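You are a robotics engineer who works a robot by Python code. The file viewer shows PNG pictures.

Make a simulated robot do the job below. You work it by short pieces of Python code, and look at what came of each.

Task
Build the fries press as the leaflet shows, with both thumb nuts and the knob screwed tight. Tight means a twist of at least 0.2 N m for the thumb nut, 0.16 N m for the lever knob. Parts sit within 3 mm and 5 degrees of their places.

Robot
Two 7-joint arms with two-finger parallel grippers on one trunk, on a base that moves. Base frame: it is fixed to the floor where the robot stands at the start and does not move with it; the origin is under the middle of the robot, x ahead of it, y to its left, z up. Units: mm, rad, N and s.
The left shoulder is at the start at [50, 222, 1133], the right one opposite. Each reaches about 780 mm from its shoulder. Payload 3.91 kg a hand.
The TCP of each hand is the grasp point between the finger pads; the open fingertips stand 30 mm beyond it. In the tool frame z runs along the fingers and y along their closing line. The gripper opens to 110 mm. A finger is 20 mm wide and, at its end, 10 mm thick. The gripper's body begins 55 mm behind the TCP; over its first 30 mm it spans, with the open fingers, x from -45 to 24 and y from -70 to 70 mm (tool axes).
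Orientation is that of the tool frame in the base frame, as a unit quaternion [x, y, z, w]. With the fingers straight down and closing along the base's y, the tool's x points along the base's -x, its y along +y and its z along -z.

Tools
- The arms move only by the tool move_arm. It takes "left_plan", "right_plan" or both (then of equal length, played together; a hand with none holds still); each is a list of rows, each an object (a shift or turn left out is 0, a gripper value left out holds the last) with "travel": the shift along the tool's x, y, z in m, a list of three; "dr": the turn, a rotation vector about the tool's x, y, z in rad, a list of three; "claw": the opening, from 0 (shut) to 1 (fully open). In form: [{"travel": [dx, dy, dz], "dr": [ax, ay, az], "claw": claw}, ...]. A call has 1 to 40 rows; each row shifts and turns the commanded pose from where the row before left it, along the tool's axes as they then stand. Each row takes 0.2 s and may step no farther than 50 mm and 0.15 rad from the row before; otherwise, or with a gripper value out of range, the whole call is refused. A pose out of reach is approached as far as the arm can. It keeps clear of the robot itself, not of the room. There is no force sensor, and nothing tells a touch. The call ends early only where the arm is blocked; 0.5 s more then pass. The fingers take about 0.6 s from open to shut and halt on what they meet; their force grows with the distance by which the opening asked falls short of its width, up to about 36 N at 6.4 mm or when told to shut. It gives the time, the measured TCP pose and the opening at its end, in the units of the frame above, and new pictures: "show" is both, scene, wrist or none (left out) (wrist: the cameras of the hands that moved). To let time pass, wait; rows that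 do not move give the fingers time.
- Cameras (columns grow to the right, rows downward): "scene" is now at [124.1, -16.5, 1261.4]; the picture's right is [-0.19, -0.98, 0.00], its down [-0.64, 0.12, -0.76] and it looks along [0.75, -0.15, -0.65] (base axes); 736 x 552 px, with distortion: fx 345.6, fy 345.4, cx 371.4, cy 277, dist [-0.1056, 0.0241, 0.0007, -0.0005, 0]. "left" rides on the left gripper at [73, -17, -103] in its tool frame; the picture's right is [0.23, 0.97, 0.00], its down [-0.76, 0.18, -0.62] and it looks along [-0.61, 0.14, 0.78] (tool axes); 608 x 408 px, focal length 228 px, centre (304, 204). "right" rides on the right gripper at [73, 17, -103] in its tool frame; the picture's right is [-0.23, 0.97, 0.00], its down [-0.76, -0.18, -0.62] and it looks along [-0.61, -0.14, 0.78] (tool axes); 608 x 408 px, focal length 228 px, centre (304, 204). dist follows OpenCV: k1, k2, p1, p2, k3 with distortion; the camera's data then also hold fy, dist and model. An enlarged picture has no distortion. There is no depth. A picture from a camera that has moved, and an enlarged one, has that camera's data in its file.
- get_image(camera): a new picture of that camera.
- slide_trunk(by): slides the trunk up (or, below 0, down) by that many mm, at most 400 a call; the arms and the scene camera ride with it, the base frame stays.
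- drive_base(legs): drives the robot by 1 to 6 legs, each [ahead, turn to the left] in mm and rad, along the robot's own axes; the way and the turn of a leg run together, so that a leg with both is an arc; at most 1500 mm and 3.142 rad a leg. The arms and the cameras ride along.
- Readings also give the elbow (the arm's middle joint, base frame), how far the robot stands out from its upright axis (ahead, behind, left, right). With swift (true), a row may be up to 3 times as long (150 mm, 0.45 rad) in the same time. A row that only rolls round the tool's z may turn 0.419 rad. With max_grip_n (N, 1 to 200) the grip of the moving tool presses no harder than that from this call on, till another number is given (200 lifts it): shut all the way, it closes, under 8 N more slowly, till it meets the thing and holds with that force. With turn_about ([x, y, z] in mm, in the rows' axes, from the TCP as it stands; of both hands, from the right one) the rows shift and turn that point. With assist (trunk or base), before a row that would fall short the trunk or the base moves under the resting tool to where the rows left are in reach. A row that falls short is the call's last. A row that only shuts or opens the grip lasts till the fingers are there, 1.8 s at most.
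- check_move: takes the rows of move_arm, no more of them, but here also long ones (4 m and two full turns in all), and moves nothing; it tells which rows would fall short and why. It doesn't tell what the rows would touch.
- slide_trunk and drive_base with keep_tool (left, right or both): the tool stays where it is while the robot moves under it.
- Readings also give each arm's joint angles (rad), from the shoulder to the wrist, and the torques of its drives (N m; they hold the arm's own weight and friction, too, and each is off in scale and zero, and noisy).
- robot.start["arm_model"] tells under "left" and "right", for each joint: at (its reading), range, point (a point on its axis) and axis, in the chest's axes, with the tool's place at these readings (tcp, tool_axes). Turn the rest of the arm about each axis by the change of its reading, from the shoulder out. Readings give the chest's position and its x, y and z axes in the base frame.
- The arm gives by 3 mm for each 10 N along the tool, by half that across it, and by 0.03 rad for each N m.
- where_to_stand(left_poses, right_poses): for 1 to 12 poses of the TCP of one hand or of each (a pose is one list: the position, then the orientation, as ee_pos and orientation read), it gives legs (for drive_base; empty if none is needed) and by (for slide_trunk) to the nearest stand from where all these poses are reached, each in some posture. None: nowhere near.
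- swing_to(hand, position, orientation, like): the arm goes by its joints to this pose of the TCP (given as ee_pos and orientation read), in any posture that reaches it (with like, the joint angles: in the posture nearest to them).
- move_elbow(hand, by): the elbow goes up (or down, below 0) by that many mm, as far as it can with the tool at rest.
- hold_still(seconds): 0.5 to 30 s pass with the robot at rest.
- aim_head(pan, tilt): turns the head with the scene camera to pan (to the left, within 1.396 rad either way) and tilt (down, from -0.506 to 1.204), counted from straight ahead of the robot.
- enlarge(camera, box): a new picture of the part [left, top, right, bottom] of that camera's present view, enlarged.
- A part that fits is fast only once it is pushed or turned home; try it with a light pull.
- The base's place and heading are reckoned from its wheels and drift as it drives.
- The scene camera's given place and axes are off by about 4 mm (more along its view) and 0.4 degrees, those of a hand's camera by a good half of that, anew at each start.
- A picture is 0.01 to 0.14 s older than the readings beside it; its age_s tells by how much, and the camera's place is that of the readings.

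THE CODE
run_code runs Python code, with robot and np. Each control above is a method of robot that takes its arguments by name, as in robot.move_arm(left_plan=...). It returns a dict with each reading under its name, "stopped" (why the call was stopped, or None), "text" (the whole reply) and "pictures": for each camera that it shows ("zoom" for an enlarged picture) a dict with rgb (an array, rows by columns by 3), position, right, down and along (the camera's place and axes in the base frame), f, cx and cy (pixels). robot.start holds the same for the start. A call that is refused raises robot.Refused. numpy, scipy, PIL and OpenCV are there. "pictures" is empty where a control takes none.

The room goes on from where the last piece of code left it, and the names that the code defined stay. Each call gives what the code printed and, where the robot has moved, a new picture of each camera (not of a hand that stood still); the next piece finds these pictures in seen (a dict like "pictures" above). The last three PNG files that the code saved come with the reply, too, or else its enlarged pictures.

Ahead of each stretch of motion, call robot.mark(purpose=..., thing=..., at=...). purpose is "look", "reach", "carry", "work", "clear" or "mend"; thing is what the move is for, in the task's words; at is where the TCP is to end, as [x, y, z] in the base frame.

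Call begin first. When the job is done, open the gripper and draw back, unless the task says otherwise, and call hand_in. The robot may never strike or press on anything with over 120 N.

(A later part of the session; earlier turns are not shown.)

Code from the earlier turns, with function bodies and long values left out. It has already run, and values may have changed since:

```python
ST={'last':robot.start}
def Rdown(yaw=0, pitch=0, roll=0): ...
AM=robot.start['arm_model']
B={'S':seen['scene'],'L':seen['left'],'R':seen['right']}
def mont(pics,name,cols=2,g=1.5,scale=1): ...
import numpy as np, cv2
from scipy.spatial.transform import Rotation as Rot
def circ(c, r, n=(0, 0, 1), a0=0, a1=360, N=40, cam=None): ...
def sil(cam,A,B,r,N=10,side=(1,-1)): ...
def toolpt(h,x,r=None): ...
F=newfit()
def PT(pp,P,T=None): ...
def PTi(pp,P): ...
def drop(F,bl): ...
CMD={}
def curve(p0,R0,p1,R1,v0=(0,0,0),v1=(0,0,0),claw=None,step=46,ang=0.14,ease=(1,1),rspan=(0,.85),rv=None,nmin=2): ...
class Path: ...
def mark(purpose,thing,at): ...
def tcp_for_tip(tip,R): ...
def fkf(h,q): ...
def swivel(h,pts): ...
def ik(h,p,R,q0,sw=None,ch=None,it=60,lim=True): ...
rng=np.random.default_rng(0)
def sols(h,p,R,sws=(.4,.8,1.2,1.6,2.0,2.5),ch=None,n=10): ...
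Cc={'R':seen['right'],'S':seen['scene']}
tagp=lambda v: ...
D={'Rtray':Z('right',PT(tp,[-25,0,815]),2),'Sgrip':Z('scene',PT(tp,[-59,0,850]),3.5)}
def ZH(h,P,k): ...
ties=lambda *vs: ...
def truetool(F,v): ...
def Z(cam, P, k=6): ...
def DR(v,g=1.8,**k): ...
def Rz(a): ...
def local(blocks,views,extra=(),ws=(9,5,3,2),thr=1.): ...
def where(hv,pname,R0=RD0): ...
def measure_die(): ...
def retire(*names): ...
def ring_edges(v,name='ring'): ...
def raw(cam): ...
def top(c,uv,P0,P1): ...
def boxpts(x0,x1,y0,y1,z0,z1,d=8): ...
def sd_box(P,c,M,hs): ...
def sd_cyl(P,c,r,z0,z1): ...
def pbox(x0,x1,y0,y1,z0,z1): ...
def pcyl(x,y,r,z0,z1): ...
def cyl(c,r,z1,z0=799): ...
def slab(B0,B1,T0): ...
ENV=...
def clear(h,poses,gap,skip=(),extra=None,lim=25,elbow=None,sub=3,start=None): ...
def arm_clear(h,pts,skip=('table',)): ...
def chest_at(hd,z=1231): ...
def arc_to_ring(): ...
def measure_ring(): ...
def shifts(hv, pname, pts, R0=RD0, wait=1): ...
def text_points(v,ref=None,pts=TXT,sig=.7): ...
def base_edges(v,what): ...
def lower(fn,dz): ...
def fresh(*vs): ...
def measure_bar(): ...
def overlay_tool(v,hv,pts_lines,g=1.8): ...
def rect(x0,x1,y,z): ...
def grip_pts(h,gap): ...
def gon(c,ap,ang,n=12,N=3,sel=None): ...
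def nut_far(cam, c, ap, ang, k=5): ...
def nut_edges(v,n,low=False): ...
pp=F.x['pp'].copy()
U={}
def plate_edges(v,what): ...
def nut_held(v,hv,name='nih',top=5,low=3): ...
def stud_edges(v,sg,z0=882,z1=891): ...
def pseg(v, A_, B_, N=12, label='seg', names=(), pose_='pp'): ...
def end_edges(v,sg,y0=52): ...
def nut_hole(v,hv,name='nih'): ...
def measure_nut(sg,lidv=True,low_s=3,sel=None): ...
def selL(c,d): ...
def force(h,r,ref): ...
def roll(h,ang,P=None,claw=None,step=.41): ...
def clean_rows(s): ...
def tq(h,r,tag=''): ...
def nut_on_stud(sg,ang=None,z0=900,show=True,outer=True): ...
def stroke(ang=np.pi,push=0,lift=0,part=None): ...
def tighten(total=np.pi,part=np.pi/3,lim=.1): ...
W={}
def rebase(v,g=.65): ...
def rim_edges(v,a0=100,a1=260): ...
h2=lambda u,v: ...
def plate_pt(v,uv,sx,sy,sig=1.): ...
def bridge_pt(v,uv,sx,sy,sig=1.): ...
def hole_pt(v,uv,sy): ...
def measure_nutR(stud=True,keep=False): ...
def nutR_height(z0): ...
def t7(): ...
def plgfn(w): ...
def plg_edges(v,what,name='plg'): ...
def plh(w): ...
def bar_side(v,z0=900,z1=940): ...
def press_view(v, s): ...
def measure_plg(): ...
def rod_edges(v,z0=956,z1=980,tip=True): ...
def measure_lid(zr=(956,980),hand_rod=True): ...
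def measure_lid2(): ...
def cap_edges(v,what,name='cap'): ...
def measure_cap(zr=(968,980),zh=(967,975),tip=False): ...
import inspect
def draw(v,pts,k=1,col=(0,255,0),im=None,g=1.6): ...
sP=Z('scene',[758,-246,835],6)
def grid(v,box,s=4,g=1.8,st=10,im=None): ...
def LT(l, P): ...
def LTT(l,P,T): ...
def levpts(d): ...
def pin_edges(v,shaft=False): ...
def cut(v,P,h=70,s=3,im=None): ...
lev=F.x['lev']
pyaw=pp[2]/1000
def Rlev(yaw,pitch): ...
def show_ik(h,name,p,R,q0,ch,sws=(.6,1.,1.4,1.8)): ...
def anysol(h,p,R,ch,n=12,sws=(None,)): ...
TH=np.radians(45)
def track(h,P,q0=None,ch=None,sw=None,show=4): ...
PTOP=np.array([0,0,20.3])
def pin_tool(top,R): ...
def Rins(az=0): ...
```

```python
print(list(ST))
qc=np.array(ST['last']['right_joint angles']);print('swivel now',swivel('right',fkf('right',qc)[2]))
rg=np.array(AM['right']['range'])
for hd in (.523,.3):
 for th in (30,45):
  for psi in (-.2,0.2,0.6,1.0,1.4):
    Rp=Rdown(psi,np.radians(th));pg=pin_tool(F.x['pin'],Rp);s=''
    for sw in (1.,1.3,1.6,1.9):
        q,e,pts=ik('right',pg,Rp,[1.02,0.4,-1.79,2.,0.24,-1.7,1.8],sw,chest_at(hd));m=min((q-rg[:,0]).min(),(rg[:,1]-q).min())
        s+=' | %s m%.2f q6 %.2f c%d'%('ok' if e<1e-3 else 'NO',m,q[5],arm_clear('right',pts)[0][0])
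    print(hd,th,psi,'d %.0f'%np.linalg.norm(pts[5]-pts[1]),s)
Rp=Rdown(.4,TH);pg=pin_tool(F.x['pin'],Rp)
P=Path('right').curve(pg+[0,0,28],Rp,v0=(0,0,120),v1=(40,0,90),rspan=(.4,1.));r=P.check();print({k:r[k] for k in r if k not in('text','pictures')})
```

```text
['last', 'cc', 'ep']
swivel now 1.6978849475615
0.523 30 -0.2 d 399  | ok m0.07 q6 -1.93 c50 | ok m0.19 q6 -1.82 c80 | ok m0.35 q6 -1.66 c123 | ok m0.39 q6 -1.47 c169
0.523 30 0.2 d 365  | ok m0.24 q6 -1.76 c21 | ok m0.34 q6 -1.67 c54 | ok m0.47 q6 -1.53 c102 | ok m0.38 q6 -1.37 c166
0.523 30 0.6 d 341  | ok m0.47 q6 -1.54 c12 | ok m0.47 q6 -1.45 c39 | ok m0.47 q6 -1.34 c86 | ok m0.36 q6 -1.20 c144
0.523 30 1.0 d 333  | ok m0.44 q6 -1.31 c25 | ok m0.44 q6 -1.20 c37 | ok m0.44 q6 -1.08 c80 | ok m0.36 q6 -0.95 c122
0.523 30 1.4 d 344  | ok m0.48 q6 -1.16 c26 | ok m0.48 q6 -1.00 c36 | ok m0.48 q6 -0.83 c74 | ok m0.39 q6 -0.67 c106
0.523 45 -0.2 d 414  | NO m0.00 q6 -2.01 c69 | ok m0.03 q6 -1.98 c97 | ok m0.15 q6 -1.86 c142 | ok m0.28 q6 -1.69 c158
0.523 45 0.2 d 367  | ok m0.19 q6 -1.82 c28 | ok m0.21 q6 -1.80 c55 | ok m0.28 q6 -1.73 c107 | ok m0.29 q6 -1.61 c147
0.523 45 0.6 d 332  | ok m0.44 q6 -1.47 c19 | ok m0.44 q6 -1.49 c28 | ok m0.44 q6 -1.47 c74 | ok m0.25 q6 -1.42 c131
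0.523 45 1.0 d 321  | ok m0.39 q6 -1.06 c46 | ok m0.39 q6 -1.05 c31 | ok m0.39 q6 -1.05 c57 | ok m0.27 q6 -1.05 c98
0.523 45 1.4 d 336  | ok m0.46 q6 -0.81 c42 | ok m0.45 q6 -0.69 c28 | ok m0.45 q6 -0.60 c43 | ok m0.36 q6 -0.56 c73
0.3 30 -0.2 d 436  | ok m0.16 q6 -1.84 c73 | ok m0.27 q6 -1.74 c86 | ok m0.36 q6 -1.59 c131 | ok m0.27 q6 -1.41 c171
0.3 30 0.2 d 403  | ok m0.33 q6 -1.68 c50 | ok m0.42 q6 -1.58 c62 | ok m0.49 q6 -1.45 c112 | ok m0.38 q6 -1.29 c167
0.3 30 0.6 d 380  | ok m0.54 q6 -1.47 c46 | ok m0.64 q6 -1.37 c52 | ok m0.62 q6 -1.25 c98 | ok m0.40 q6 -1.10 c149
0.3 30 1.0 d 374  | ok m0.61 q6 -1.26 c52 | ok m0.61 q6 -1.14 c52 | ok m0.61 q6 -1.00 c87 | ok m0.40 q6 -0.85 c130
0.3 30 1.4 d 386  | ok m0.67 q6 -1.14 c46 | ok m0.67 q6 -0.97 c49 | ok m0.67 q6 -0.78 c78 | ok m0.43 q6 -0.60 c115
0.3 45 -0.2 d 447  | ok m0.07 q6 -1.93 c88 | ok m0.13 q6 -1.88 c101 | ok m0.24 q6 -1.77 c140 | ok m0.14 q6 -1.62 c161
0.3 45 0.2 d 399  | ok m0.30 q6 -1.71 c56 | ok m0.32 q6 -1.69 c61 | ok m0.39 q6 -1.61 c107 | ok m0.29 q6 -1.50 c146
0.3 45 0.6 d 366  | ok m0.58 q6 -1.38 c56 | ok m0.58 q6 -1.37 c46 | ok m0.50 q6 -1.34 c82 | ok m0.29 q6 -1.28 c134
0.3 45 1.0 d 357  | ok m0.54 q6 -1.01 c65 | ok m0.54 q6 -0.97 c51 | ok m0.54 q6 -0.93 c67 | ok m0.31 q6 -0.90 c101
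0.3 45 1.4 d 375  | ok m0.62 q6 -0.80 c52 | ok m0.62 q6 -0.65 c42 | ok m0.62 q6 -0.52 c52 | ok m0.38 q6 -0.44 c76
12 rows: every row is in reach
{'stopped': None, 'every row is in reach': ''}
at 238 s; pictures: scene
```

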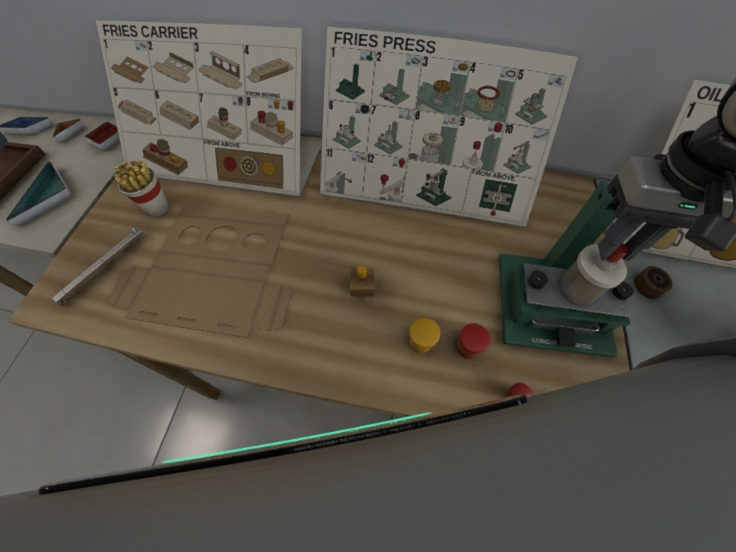

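```python
TH=np.radians(38);PTOP=np.array([-1.3,0,19.6])
Rp=Rdown(.15,TH);pg=pin_tool(F.x['pin'],Rp)
P=Path('right');P.P.append((P.p0+[0,0,3.5],P.R0,40/110));P.wait()
P.curve(pg+[0,0,32],Rp,v0=(0,0,150),v1=(45,10,110),rspan=(.3,.92),step=44)
q=track('right',P.P,show=2)
clear('right',P.P,40,start=CMD['right'],lim=45);P.check()
```

```text
0 [ 819. -573. 1008.] e 0.000 [ 1.07  1.7  -1.23  2.29  1.51 -1.41  0.95] marg 0.22 elbow [ 680. -822. 1244.] d 278 [(163, 'post')]
2 [ 819. -571. 1028.] e 0.000 [ 1.11  1.7  -1.19  2.3   1.57 -1.48  0.95] marg 0.21 elbow [ 680. -822. 1244.] d 276 [(179, 'post')]
4 [ 812. -506. 1072.] e 0.000 [ 1.21  1.43 -1.06  2.3   1.64 -1.72  1.2 ] marg 0.21 elbow [ 739. -782. 1218.] d 275 [(189, 'oilpot')]
6 [ 802. -424. 1059.] e 0.000 [ 1.23  1.11 -1.11  2.34  1.43 -1.78  1.5 ] marg 0.18 elbow [ 796. -710. 1188.] d 267 [(170, 'post')]
8 [ 789. -349. 1026.] e 0.000 [ 1.21  0.8  -1.28  2.32  1.07 -1.83  1.75] marg 0.18 elbow [ 825. -626. 1156.] d 271 [(112, 'post')]
10 [ 772. -283.  977.] e 0.000 [ 1.15  0.51 -1.5   2.19  0.69 -1.87  1.91] marg 0.14 elbow [ 822. -546. 1121.] d 304 [(73, 'post')]
12 [ 751. -248.  917.] e 0.000 [ 1.07  0.34 -1.69  2.02  0.43 -1.85  2.02] marg 0.15 elbow [ 801. -501. 1088.] d 345 [(67, 'post')]
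13 [ 745. -248.  904.] e 0.000 [ 1.04  0.32 -1.71  2.    0.4  -1.84  2.03] marg 0.17 elbow [ 796. -499. 1081.] d 351 [(64, 'cap')]
clearance: finger-cap 6 (row 2), finger-boss 11 (row 0), finger-rod 12 (row 2), finger-pin 20 (row 13), finger-lidOn 22 (row 0), finger-barrel 25 (row 0), finger-pinblock 44 (row 13)
14 rows: every row is in reach
at 238 s; pictures: scene
```

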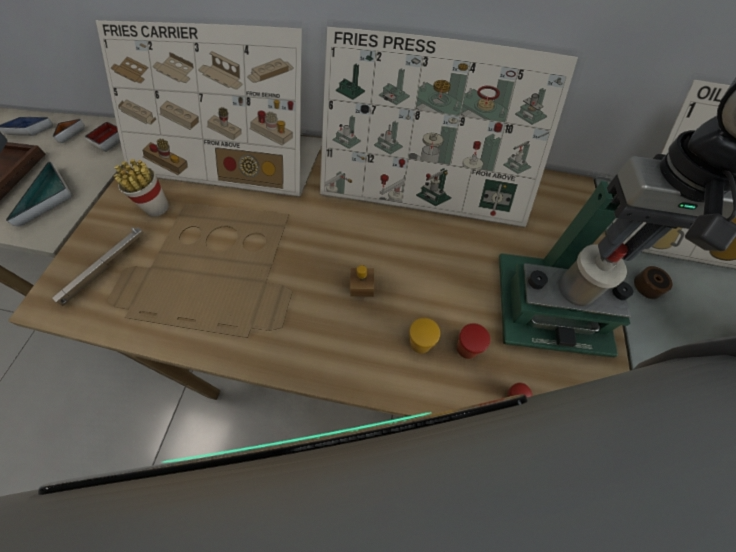

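```python
mark('clear','red cap',CMD['right'][0]+[0,0,40])
P=Path('right');P.P.append((P.p0+[0,0,3.5],P.R0,40/110));P.wait().by([0,0,14],n=1).by([0,0,24],n=1)
r=P.go()
mark('reach','pin',pg)
P=Path('right').curve(pg+[0,0,55],Rp,v0=(0,40,60),v1=(45,0,80),rspan=(.2,.92),step=44)
clear('right',P.P,40,start=CMD['right'],lim=45)
r=P.go();print('swivel',swivel('right',fkf('right',np.array(r['right_joint angles']))[2]))
```

```text
t 239.6 right [ 818.621 -574.618 1044.2  ] err [-0.7 -1.5 -1.4] [-4. -2.  2.] gap 39.7 
  q [1.129, 1.719, -1.141, 2.302, 1.611, -1.517, 0.934] tq [3.57, 4.04, 4.22, -0.56, -0.1, -0.02, -0.08] elbow [673.7, -825.9, 1246.7] chest z 1228.5 stopped: None
clearance: finger-cap 29 (row 0), finger-rod 36 (row 0), finger-pin 41 (row 10)
t 242.4 right [ 743.695 -249.07   930.2  ] err [-1.5 -1.4  3.3] [-4.  1.  7.] gap 39.7 
  q [1.089, 0.328, -1.695, 2.049, 0.457, -1.876, 2.049] tq [10.36, -0.2, 4.54, 2.72, -0.5, -0.21, -0.1] elbow [802.3, -497.3, 1096.0] chest z 1232.6 stopped: None
swivel 1.3098584178351493
at 242 s; pictures: scene, right
```

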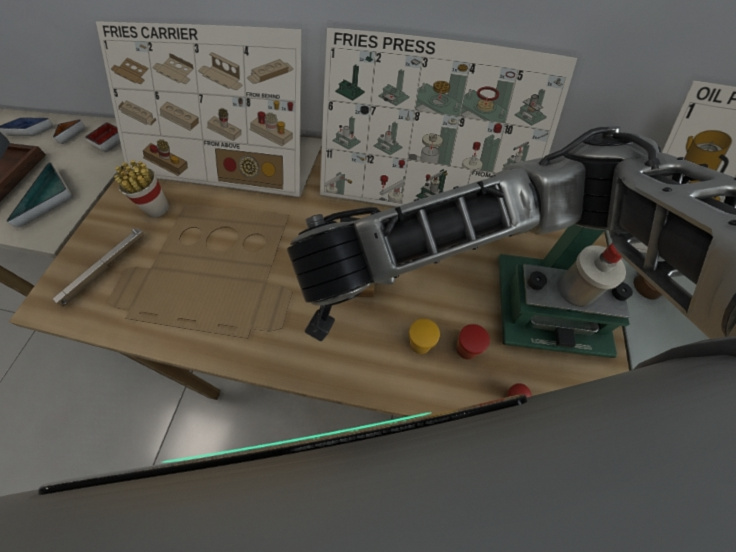

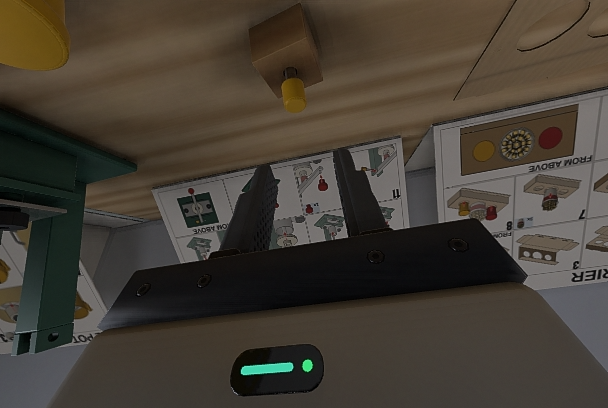

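```python
H1=dict(pin=ZH('right',F.x['pin']-[0,0,22],4.5),fork=ZH('right',PT(pp,[75,17,995]),6),cap=Z('scene',PT(pp,[0,0,975]),6),press=ZH('right',PT(pp,[40,60,880]),2),s=Z('scene',PT(pp,[-10,0,925]),3.6))
mont([H1['pin'],H1['fork'],H1['cap'],H1['press']],'a.png',g=2.0)
```

```text
at 242 s; pictures: a.png
```

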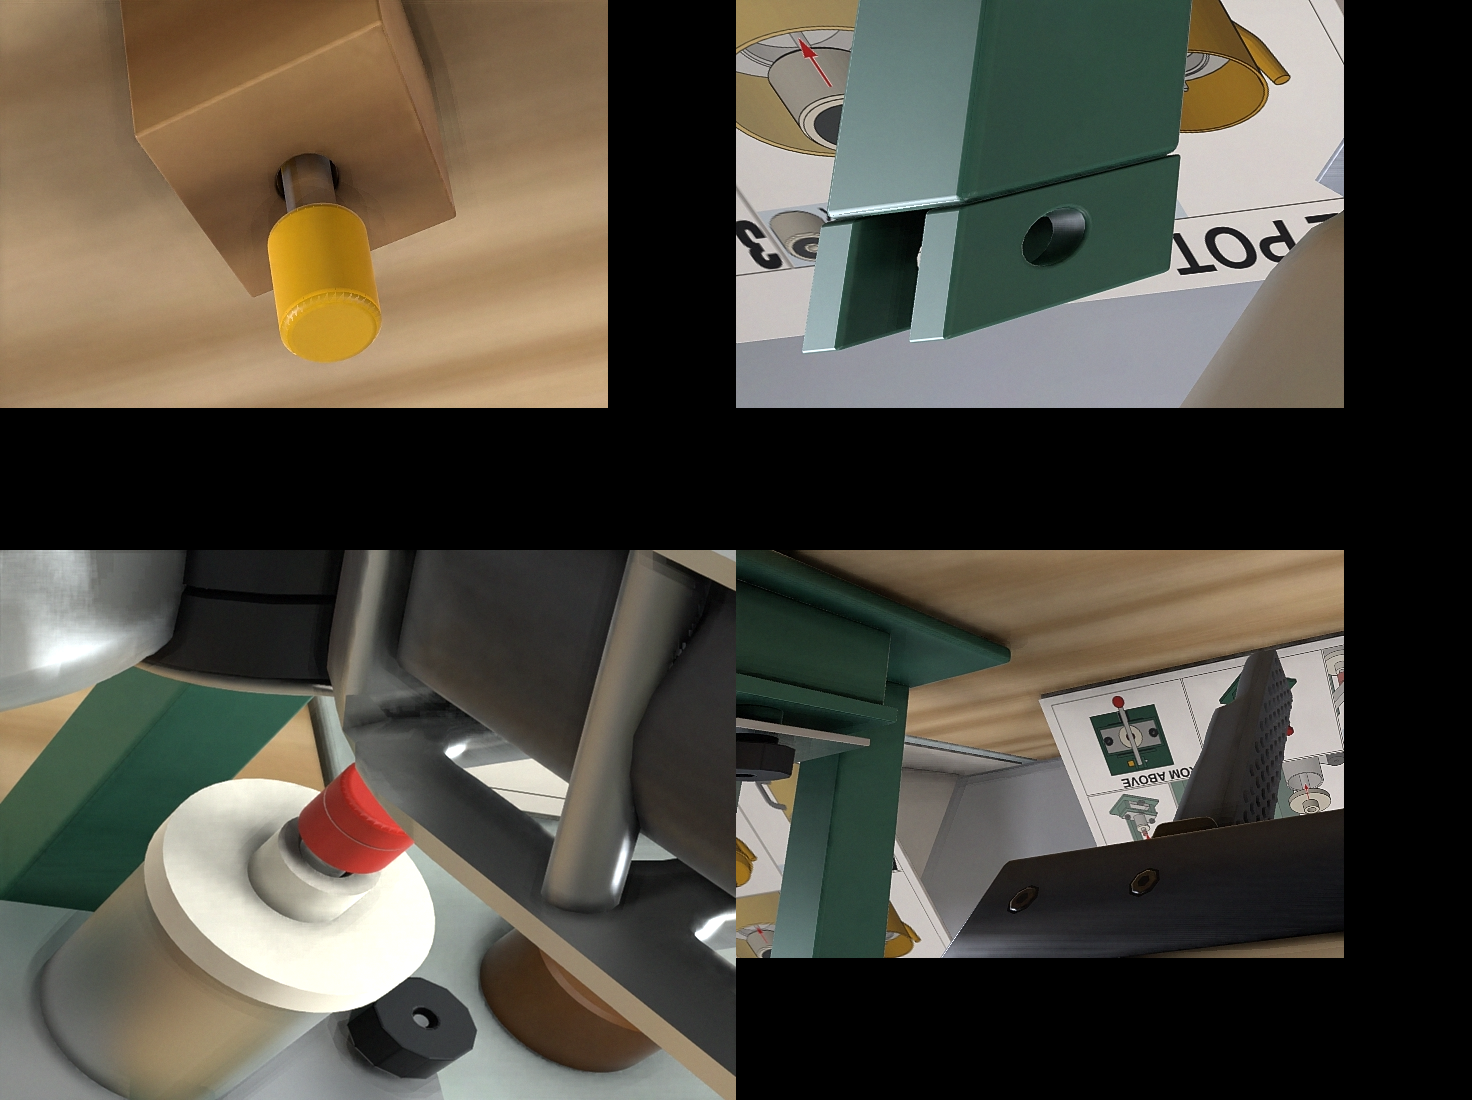

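```python
v=H1['pin'];fresh(v)
drop(F,[b for b in F.blocks if 'pin' in b['names']])
F.par('pind',[8,18,1.2,4],[.3,3,1e-3,1])
def rimsil(c,p,d,top,a0,a1,N=14,n=np.array([0,0,1.])):
    # the outline of a chamfered end: the circle at the cylinder's end or at the face, whichever stands out
    end=p if top else p-n*d[1];sg=1 if top else -1;u=c-end;el=abs(u@n)/np.linalg.norm(u)
    return circ(end-sg*n*d[2],d[0],n=n,a0=a0,a1=a1,N=N,cam=c) if el>.707 else circ(end,d[0]-d[2],n=n,a0=a0,a1=a1,N=N,cam=c)
def pin_edges(v,shaft=False):
    o=[F.edge(v,['pin','pind'],lambda c,p,d:rimsil(c,p,d,True,145,215,10),label='pinFar'),
       F.edge(v,['pin','pind'],lambda c,p,d:sil(c,p-[0,0,3],p-[0,0,d[1]-3],d[0],N=6),label='pinSide'),
       F.edge(v,['pin','pind'],lambda c,p,d:rimsil(c,p,d,False,-35,35,10),label='pinFoot')]
    if shaft: o.append(F.edge(v,['pin','pind'],lambda c,p,d:sil(c,p-[0,0,d[1]+3],p-[0,0,d[1]+9],d[3],N=6),label='pinShaft'))
    return o
F.x['pin'][2]=858
vs=[U['Rpin'],W['Rpin'],D['Rpin'],Cc['Rpin'],B['Spin'],sP]
nb=sum([pin_edges(x) for x in vs],[]);nv=pin_edges(v,True)
for w in (12,6,3,2): F.snap(w,nb+nv);F.solve(['pin','pind',tagp(v)],nb+nv+ties(v))
F.show('pin','pind',tagp(v));F.report(nb+nv,lim=.7)
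p,R=truetool(F,v);print('true tool',p,'cmd',CMD['right'][0],'rot err',(CMD['right'][1].inv()*R).as_rotvec())
mont([cut(v,F.x['pin']-[0,0,14],130,2.5),cut(U['Rpin'],F.x['pin']-[0,0,14],130,2.5)],'a.png')
```

```text
pin [ 758.109 -245.69   858.252] +- [0.03 0.03 0.06]
pind [ 7.939 18.347  1.2    4.033] +- [0.02 0.07 0.   0.07]
t_right242.4 [-0.953 -0.391 -1.689 -0.103 -0.935  0.098] +- [0.19 0.23 0.32 1.05 1.02 1.03]
  right85.4 pinSide 12 / 12 med|r| 0.71 mean 0.34
  right150.7 pinFar 0 / 10 med|r| 0.00 mean 0.00
  right24.9 pinFar 10 / 10 med|r| 0.78 mean -0.50
  right24.9 pinSide 12 / 12 med|r| 1.35 mean 0.78
  right23.2 pinFar 10 / 10 med|r| 1.63 mean 1.05
  right242.4 pinFoot 10 / 10 med|r| 0.82 mean 0.72
true tool [ 743.751 -249.724  928.387] cmd [ 745.213 -247.705  926.858] rot err [-0.003  0.003  0.006]
at 242 s; pictures: a.png
```

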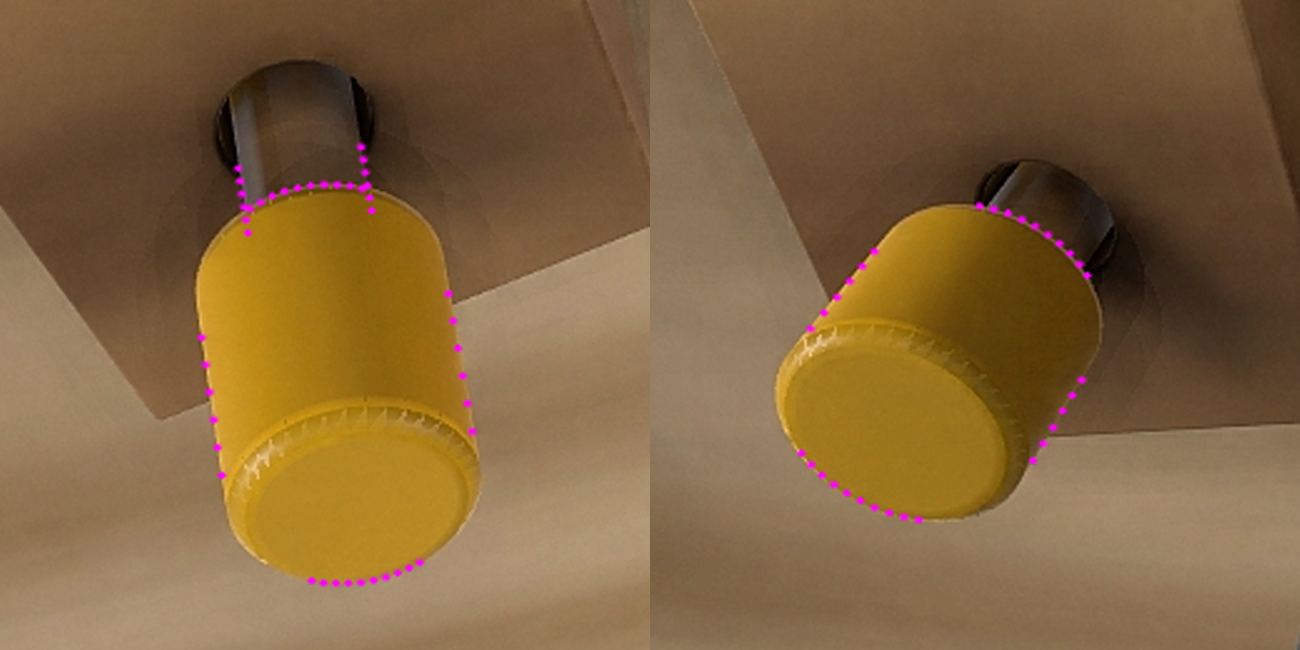

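```python
PTOP=np.array([-1.7,0,18.9]);pg=pin_tool(F.x['pin'],Rp)
off=(CMD['right'][0]-truetool(F,v)[0])*.6
P=Path('right')
for dz in (30,12,3,0): P.line(pg+off+[0,0,dz],n=1)
P.wait();clear('right',P.P,40,start=CMD['right'],lim=30)
r=P.go()
```

```text
clearance: finger-pinblock 11 (row 3), finger-pin 12 (row 2)
t 243.6 right [ 746.895 -247.967  871.7  ] err [ 0.7 -1.5  0.5] [-4.  1.  7.] gap 39.7 
  q [1.018, 0.314, -1.784, 1.918, 0.36, -1.747, 2.077] tq [9.79, -0.31, 4.35, 3.03, -0.58, -0.33, -0.09] elbow [791.7, -501.9, 1077.1] chest z 1232.2 stopped: None
at 244 s; pictures: scene, right
```

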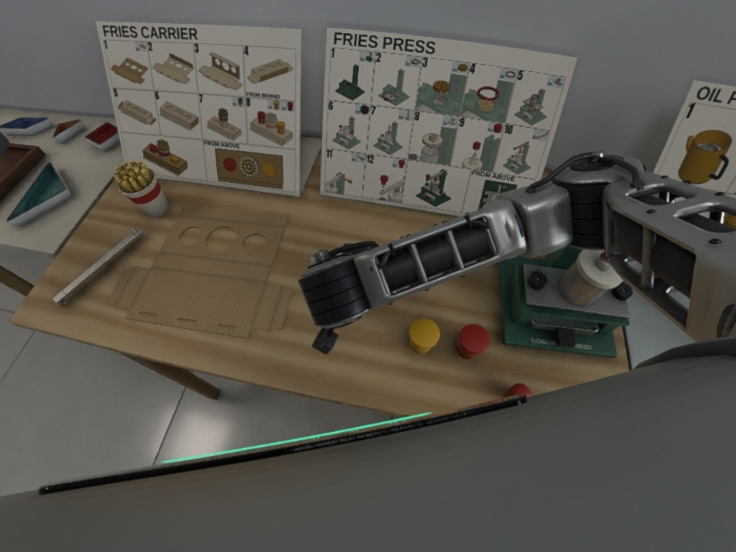

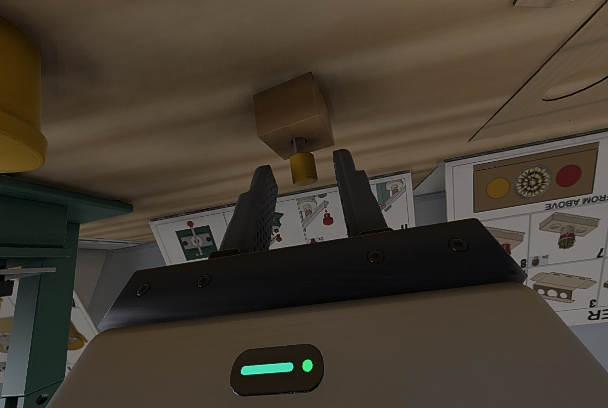

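```python
v=ZH('right',F.x['pin']-[0,0,16],4);fresh(v)
nv=[F.edge(v,['pin','pind'],lambda c,p,d:sil(c,p-[0,0,3],p-[0,0,d[1]-3],d[0],N=6),label='pinSide'),F.edge(v,['pin','pind'],lambda c,p,d:circ(p-[0,0,d[2]],d[0],a0=140,a1=220,N=10,cam=c),label='pinFar'),
F.edge(v,['pin','pind'],lambda c,p,d:circ(p-[0,0,d[1]],d[0]-d[2],a0=-35,a1=35,N=10,cam=c),label='pinFoot'),F.edge(v,['pin','pind'],lambda c,p,d:sil(c,p-[0,0,d[1]+3],p-[0,0,d[1]+9],d[3],N=6),label='pinShaft')]
local(nv,[v],[],ws=(14,8,4,2));F.report(nv)
p,R=truetool(F,v);print('top in tool',R.inv().apply(F.x['pin']-p),'axis',R.inv().apply([0,0,-1]),np.sin(TH))
mont([DR(v,2.2)],'a.png',cols=1,scale=1.5)
```

```text
right243.6 pinSide 12 / 12 med|r| 0.10 mean 0.19
  right243.6 pinFar 10 / 10 med|r| 0.53 mean 0.66
  right243.6 pinFoot 10 / 10 med|r| 0.93 mean 0.81
  right243.6 pinShaft 12 / 12 med|r| 0.43 mean 0.48
top in tool [-2.042  0.728 17.157] axis [ 0.614 -0.007  0.789] 0.6156614753256583
at 244 s; pictures: a.png
```

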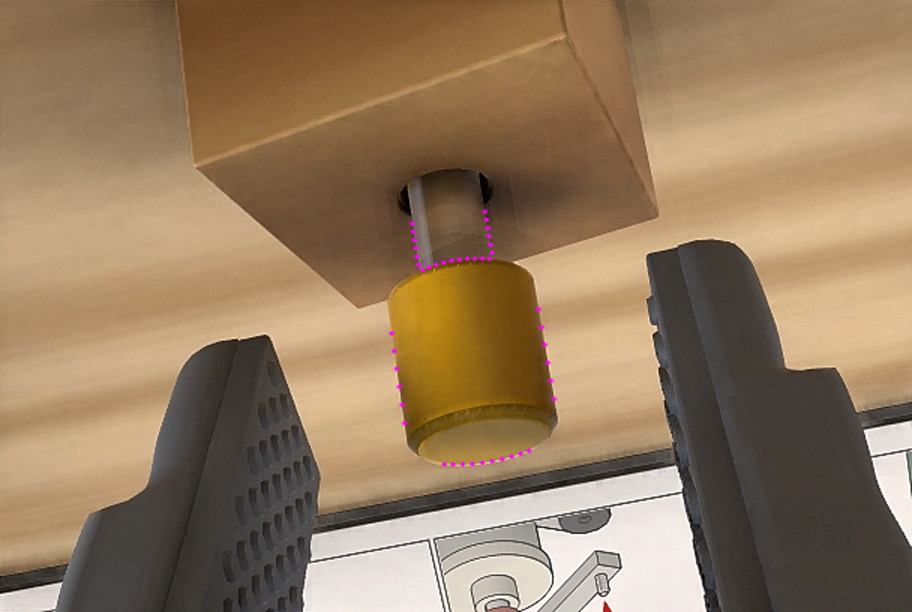

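```python
im=DR(v,2.2);g=ST['last']['right_finger_gap']/2
for sg in (1,-1):
    im=draw(v,p+R.apply([[x,sg*g,z] for x in (-10,0,10) for z in (30,)]+[[10,sg*g,z] for z in (0,10,20,25)]),1.5,(0,255,0),im)
mont([im],'a.png',cols=1,scale=2)
```

```text
at 244 s; pictures: a.png
```

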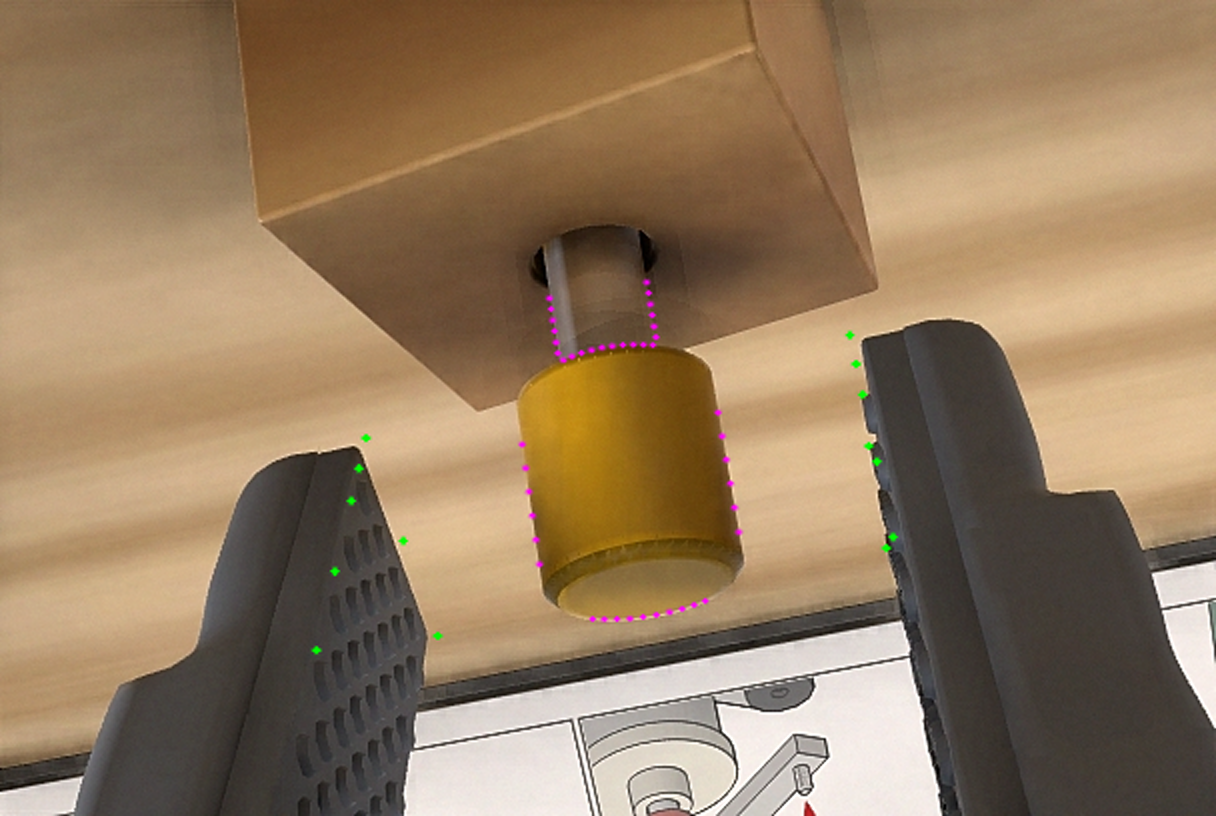

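```python
P=Path('right');P.P.append((P.p0+R.apply([0,.4,0])+[0,0,1.3],P.R0,22/110));P.grip(0)
r=P.go();ref=r
mark('carry','pin',PT(pp,[75,-120,1015]))
P=Path('right').by([0,0,6],n=1).by([0,0,12],n=1).by([0,0,16],n=1).by([0,0,20],n=1)
r=P.go()
```

```text
t 244.2 right [ 745.394 -246.668  874.4  ] err [-0.7 -0.6  1.9] [-4.  3.  7.] gap 14.2 
  q [1.019, 0.311, -1.78, 1.918, 0.363, -1.751, 2.075] tq [10.11, -1.34, 4.17, 2.87, -0.65, -0.34, -0.03] elbow [792.1, -498.6, 1077.3] chest z 1232.2 stopped: None
t 245.5 right [ 747.196 -249.367  928.4  ] err [ 1.1 -3.3  1.9] [-5.  1.  7.] gap 14.2 
  q [1.101, 0.328, -1.696, 2.049, 0.469, -1.871, 2.051] tq [9.84, -0.84, 4.62, 2.11, -0.67, -0.43, -0.02] elbow [805.9, -496.8, 1097.2] chest z 1229.7 stopped: None
at 245 s; pictures: scene, right
```

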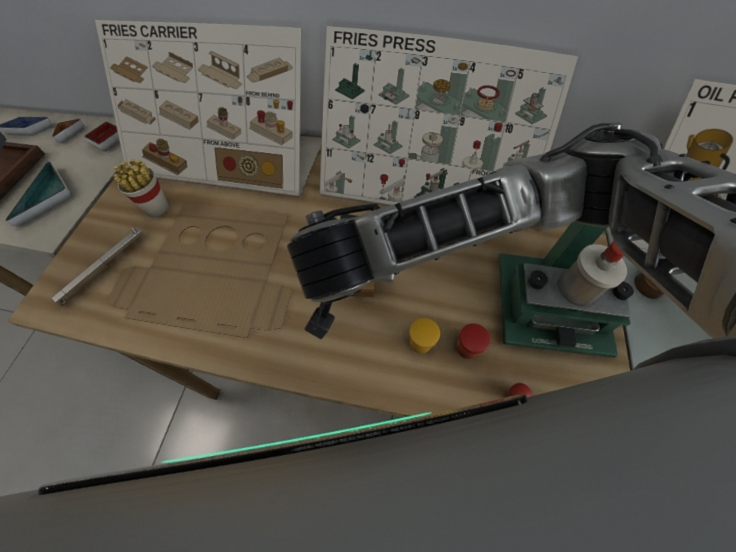

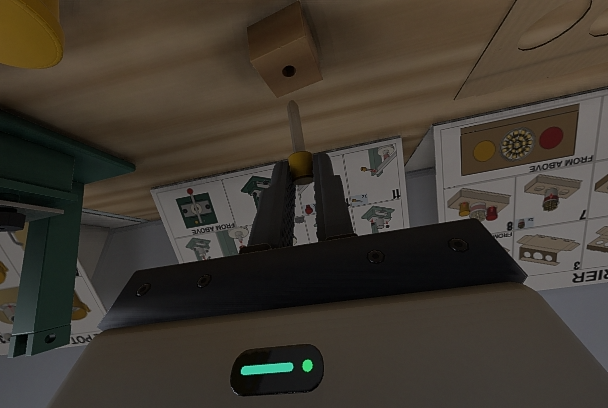

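```python
H2=dict(pin=ZH('right',toolpt('right',[17,0,42]),3.6),fork=ZH('right',PT(pp,[75,17,995]),6),press=ZH('right',PT(pp,[40,60,880]),2))
print({k:np.round(F.x[k],2) for k in F.x if k in('bridge','rim','stud','plate','pl','plated','based','post','pp')})
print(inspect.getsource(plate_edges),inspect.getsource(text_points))
mont([grid(H2['pin'],(0,0,608,408),2,2.2,20),grid(H2['fork'],(40,100,500,400),2,2.2,20)],'a.png',cols=1)
```

```text
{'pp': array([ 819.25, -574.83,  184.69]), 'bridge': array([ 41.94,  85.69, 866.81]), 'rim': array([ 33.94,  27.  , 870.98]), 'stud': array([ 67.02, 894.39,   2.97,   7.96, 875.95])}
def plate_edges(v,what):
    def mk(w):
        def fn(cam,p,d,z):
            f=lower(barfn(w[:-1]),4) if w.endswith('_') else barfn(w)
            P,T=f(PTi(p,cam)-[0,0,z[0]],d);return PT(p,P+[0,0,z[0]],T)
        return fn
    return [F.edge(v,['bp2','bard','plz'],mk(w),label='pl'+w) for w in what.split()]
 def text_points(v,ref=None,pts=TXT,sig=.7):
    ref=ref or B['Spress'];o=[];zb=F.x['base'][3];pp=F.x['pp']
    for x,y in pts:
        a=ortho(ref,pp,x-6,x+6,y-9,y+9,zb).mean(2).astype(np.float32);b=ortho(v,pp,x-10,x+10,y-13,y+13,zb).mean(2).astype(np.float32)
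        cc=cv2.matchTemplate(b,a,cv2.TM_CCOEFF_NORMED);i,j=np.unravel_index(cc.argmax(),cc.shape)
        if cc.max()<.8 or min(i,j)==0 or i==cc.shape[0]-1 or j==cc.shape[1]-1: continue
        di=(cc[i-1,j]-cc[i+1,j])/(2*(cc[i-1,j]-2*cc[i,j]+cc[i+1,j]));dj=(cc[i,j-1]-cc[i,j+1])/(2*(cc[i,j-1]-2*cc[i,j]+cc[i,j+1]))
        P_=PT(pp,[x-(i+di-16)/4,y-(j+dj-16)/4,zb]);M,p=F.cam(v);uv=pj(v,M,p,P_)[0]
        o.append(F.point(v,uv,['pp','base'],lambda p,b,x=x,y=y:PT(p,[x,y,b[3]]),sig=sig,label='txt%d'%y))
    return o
at 245 s; pictures: a.png
```

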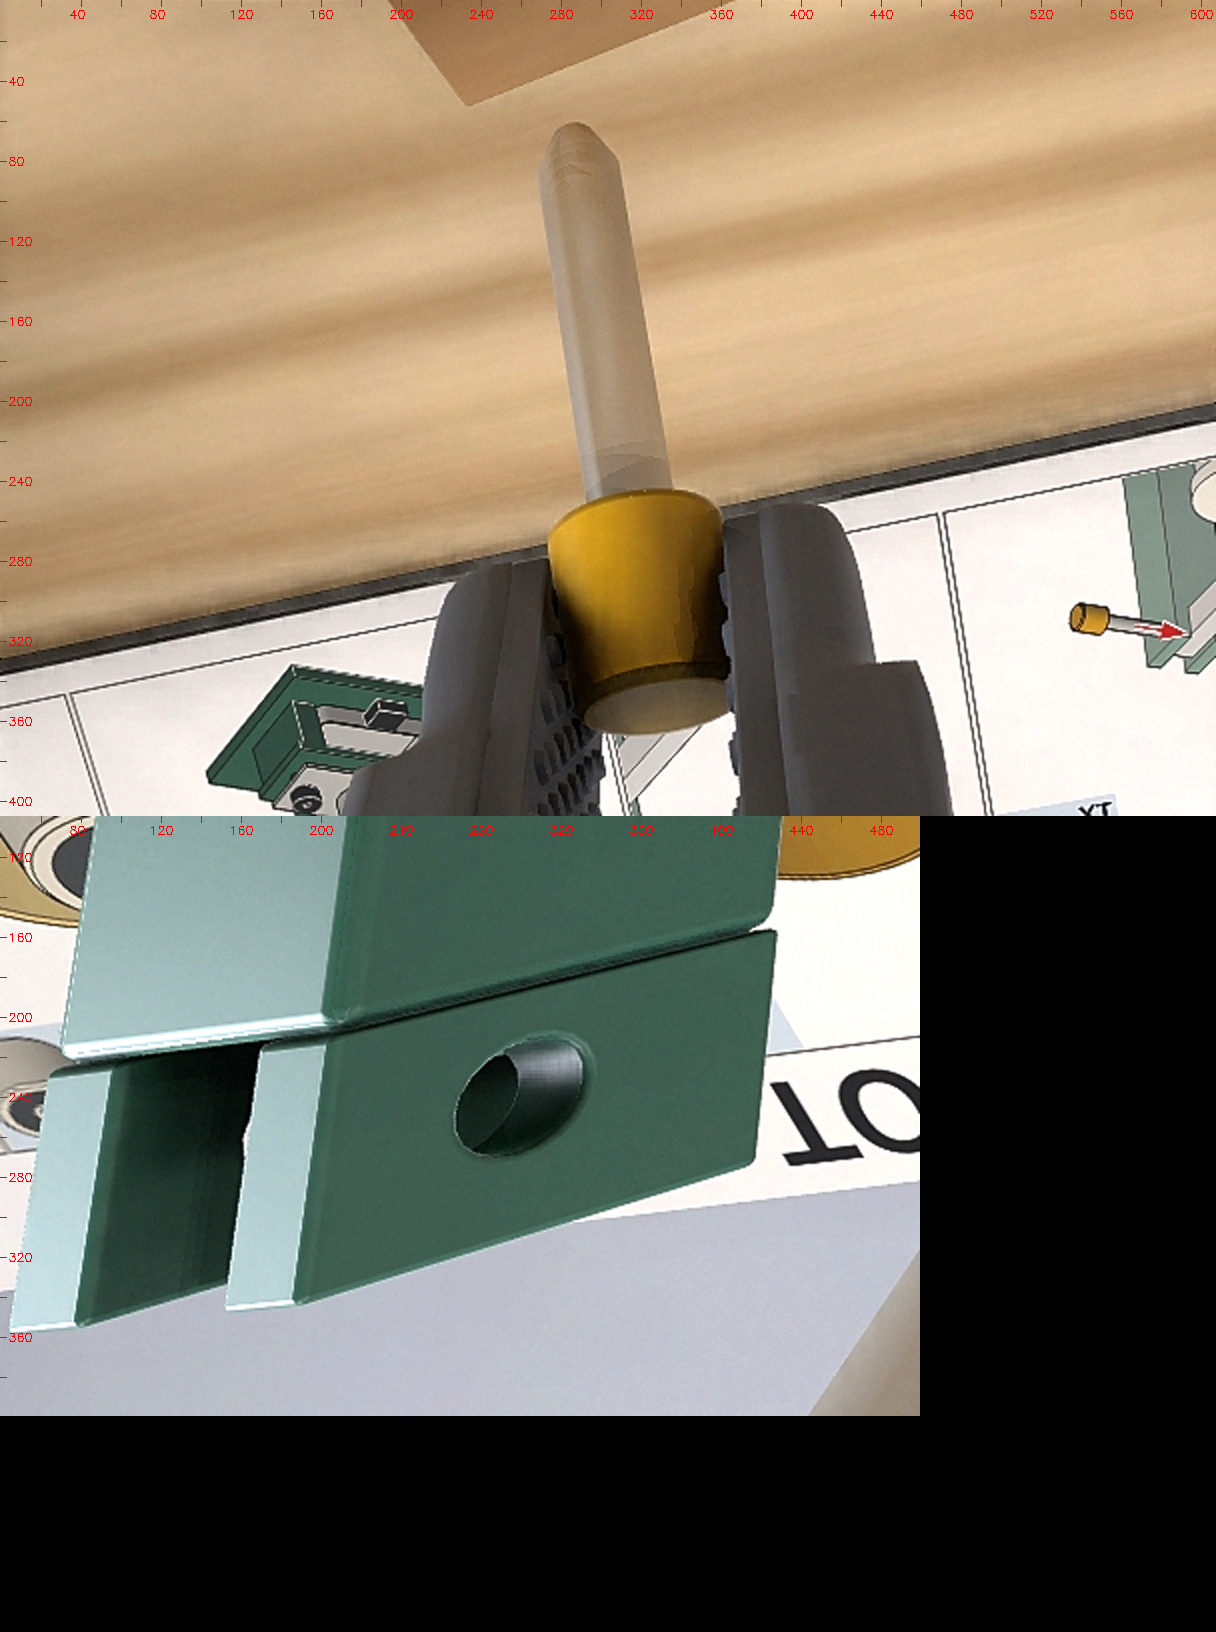

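```python
AX=np.array([np.sin(TH),0,np.cos(TH)]);PTOP=np.array([-1.7,0,18.9])
pinpts=[('pin',PTOP+np.outer(np.linspace(10,57,10),AX),4)]
AZ=.3;Rw=Rins(AZ);pw=pin_tool(PT(pp,[75,-52-59.5,1001]),Rw);print(PTi(pp,pw),'camera',PTi(pp,pw+Rw.apply([73,17,-103])))
P=Path('right').curve(pw,Rw,v0=(60,-10,330),v1=(-10,-70,190),rspan=(.1,.9),step=44)
q=track('right',P.P,show=2)
for hd in (.3,0,-.15,-.2): q=track('right',P.P[-1:],q,ch=chest_at(hd))
clear('right',P.P,16,extra=pinpts,start=CMD['right'],lim=60);P.check();
```

```text
[  70.289 -121.796 1016.228] camera [  49.263 -127.685 1141.728]
0 [ 750. -247.  947.] e 0.000 [ 1.13  0.33 -1.66  2.06  0.51 -1.9   2.02] marg 0.11 elbow [ 807. -496. 1106.] d 335 [(78, 'post')]
2 [ 768. -267. 1025.] e 0.000 [ 1.22  0.44 -1.44  2.21  0.72 -1.99  2.02] marg 0.02 elbow [ 824. -521. 1138.] d 300 [(89, 'post')]
4 [ 789. -312. 1092.] e 0.000 [ 1.24  0.63 -1.12  2.32  1.   -2.01  2.09] marg 0.00 elbow [ 831. -578. 1157.] d 271 [(104, 'post')]
6 [ 813. -377. 1138.] e 0.000 [ 1.2   0.92 -0.81  2.37  1.3  -1.93  2.12] marg 0.08 elbow [ 816. -663. 1173.] d 258 [(144, 'post')]
8 [ 836. -453. 1162.] e 0.000 [ 1.03  1.32 -0.52  2.33  1.59 -1.69  2.03] marg 0.18 elbow [ 754. -766. 1202.] d 268 [(179, 'oilpot')]
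10 [ 858. -533. 1166.] e 0.000 [ 0.81  1.92 -0.56  2.2   2.02 -1.18  1.71] marg 0.32 elbow [ 636. -831. 1305.] d 302 [(282, 'oilpot')]
12 [ 879. -611. 1147.] e 0.000 [ 0.94  2.06 -0.92  1.99  2.29 -1.13  1.43] marg 0.50 elbow [ 594. -839. 1314.] d 354 [(281, 'oilpot')]
14 [ 899. -674. 1099.] e 0.000 [ 0.99  2.04 -1.21  1.74  2.48 -1.14  1.25] marg 0.38 elbow [ 598. -843. 1300.] d 409 [(213, 'oilpot')]
16 [ 910. -686. 1030.] e 0.000 [ 1.    1.94 -1.42  1.63  2.55 -1.04  1.11] marg 0.31 elbow [ 622. -841. 1280.] d 431 [(148, 'oilpot')]
17 [ 911. -682. 1016.] e 0.000 [ 1.    1.91 -1.45  1.63  2.55 -1.    1.09] marg 0.31 elbow [ 627. -840. 1276.] d 431 [(137, 'oilpot')]
0 [ 911. -682. 1016.] e 0.000 [ 0.95  1.56 -1.18  1.54  2.29 -1.1   1.31] marg 0.57 elbow [ 614. -864. 1224.] d 449 [(129, 'oilpot')]
0 [ 911. -682. 1016.] e 0.000 [ 1.11  0.99 -1.08  1.28  1.98 -1.32  1.43] marg 0.68 elbow [ 604. -850. 1160.] d 494 [(117, 'oilpot')]
0 [ 911. -682. 1016.] e 0.000 [ 1.2   0.71 -1.12  1.08  1.92 -1.39  1.38] marg 0.62 elbow [ 601. -829. 1154.] d 523 [(117, 'oilpot')]
0 [ 911. -682. 1016.] e 0.000 [ 1.23  0.62 -1.14  1.    1.91 -1.41  1.35] marg 0.60 elbow [ 600. -819. 1155.] d 533 [(118, 'oilpot')]
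clearance: pin-pin 0 (row 0), pin-pinblock 28 (row 0), pin-post 35 (row 17), finger-pin 45 (row 0), pin-table 59 (row 0)
18 rows: every row is in reach
at 245 s; pictures: scene
```

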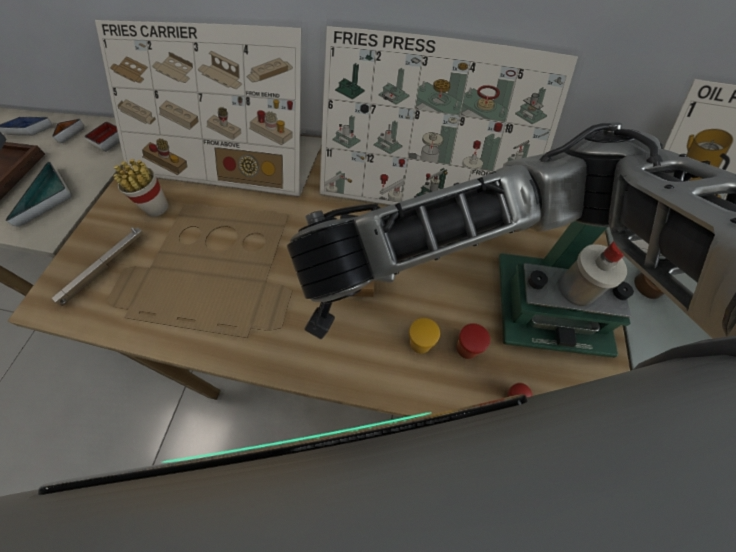

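```python
ENV.pop('pin')
P=Path('right').curve(pw,Rw,v0=(60,-30,270),v1=(-10,-70,190),rspan=(0.,.85),step=44)
q=track('right',P.P,show=3);clear('right',P.P,16,extra=pinpts,start=CMD['right'],lim=70)
mark('carry','pin',pw)
r=P.go()
```

```text
0 [ 751. -249.  947.] e 0.000 [ 1.12  0.35 -1.63  2.07  0.52 -1.88  2.06] marg 0.13 elbow [ 807. -503. 1103.] d 332 [(73, 'post')]
3 [ 783. -305. 1053.] e 0.000 [ 1.16  0.64 -1.19  2.31  0.91 -1.91  2.17] marg 0.10 elbow [ 825. -585. 1137.] d 272 [(89, 'post')]
6 [ 819. -405. 1120.] e 0.000 [ 1.07  1.14 -0.73  2.4   1.38 -1.7   2.18] marg 0.12 elbow [ 784. -725. 1177.] d 251 [(176, 'oilpot')]
9 [ 853. -523. 1146.] e 0.000 [ 0.84  1.91 -0.66  2.23  2.01 -1.11  1.79] marg 0.28 elbow [ 638. -832. 1299.] d 294 [(268, 'post')]
12 [ 887. -641. 1124.] e 0.000 [ 0.98  2.07 -1.1   1.87  2.43 -1.12  1.38] marg 0.43 elbow [ 591. -842. 1307.] d 381 [(245, 'oilpot')]
15 [ 910. -686. 1030.] e 0.000 [ 1.01  1.94 -1.42  1.63  2.54 -1.04  1.11] marg 0.32 elbow [ 621. -841. 1279.] d 431 [(148, 'oilpot')]
16 [ 911. -682. 1016.] e 0.000 [ 1.    1.91 -1.45  1.63  2.55 -1.    1.09] marg 0.31 elbow [ 627. -841. 1275.] d 431 [(137, 'oilpot')]
clearance: pin-pinblock 28 (row 0), pin-post 35 (row 16), pin-table 59 (row 0), pin-lidOn 69 (row 16)
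t 249.5 right [ 909.596 -683.555 1016.6  ] err [-1.1 -1.9  0.4] [-2. -2. -4.] gap 14.2 
  q [1.309, 1.925, -1.641, 1.641, 2.407, -1.066, 1.178] tq [1.93, 4.31, 5.78, -0.24, 0.46, -0.07, -0.02] elbow [615.3, -845.3, 1247.5] chest z 1228.3 stopped: None
at 249 s; pictures: scene, right
```

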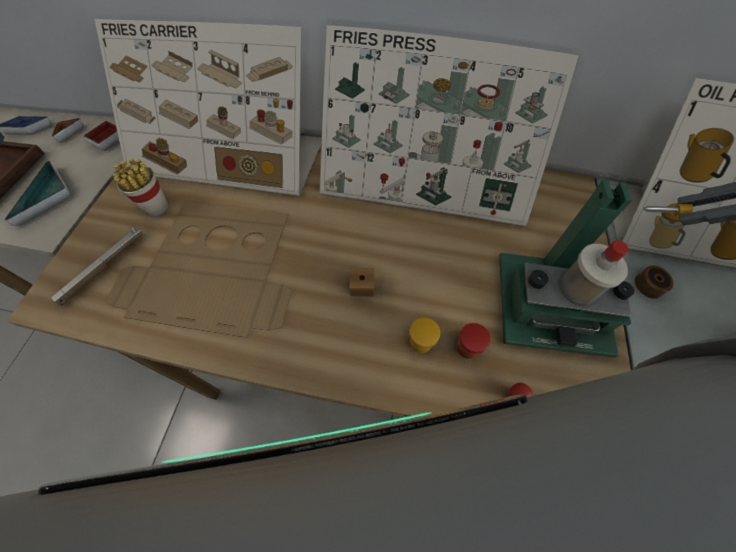

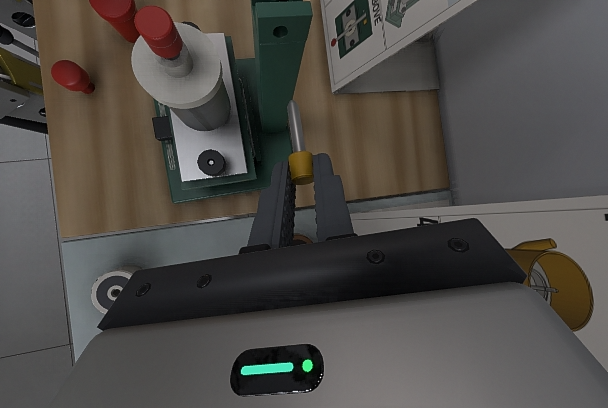

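```python
H3=dict(fork=ZH('right',PT(pp,[75,-17,998]),5),cap=ZH('right',PT(pp,[0,0,975]),4.5),press=ZH('right',PT(pp,[0,-10,890]),2.2),pin=ZH('right',toolpt('right',[17,0,42]),3.6),sf=Z('scene',PT(pp,[75,0,1000]),6),sp=Z('scene',PT(pp,[75,-75,1000]),6),s=Z('scene',PT(pp,[-10,0,925]),3.6),sc=Z('scene',PT(pp,[0,0,975]),6),knob=ZH('right',[649,-527,820],5))
mont([grid(H3['fork'],(100,0,520,408),2,2.,20),grid(H3['sf'],(240,160,500,400),3,2.2,20)],'a.png',cols=2)
mont([H3['cap'],H3['press'],H3['sp'],H3['knob']],'b.png',g=1.8)
```

```text
at 249 s; pictures: a.png, b.png
```

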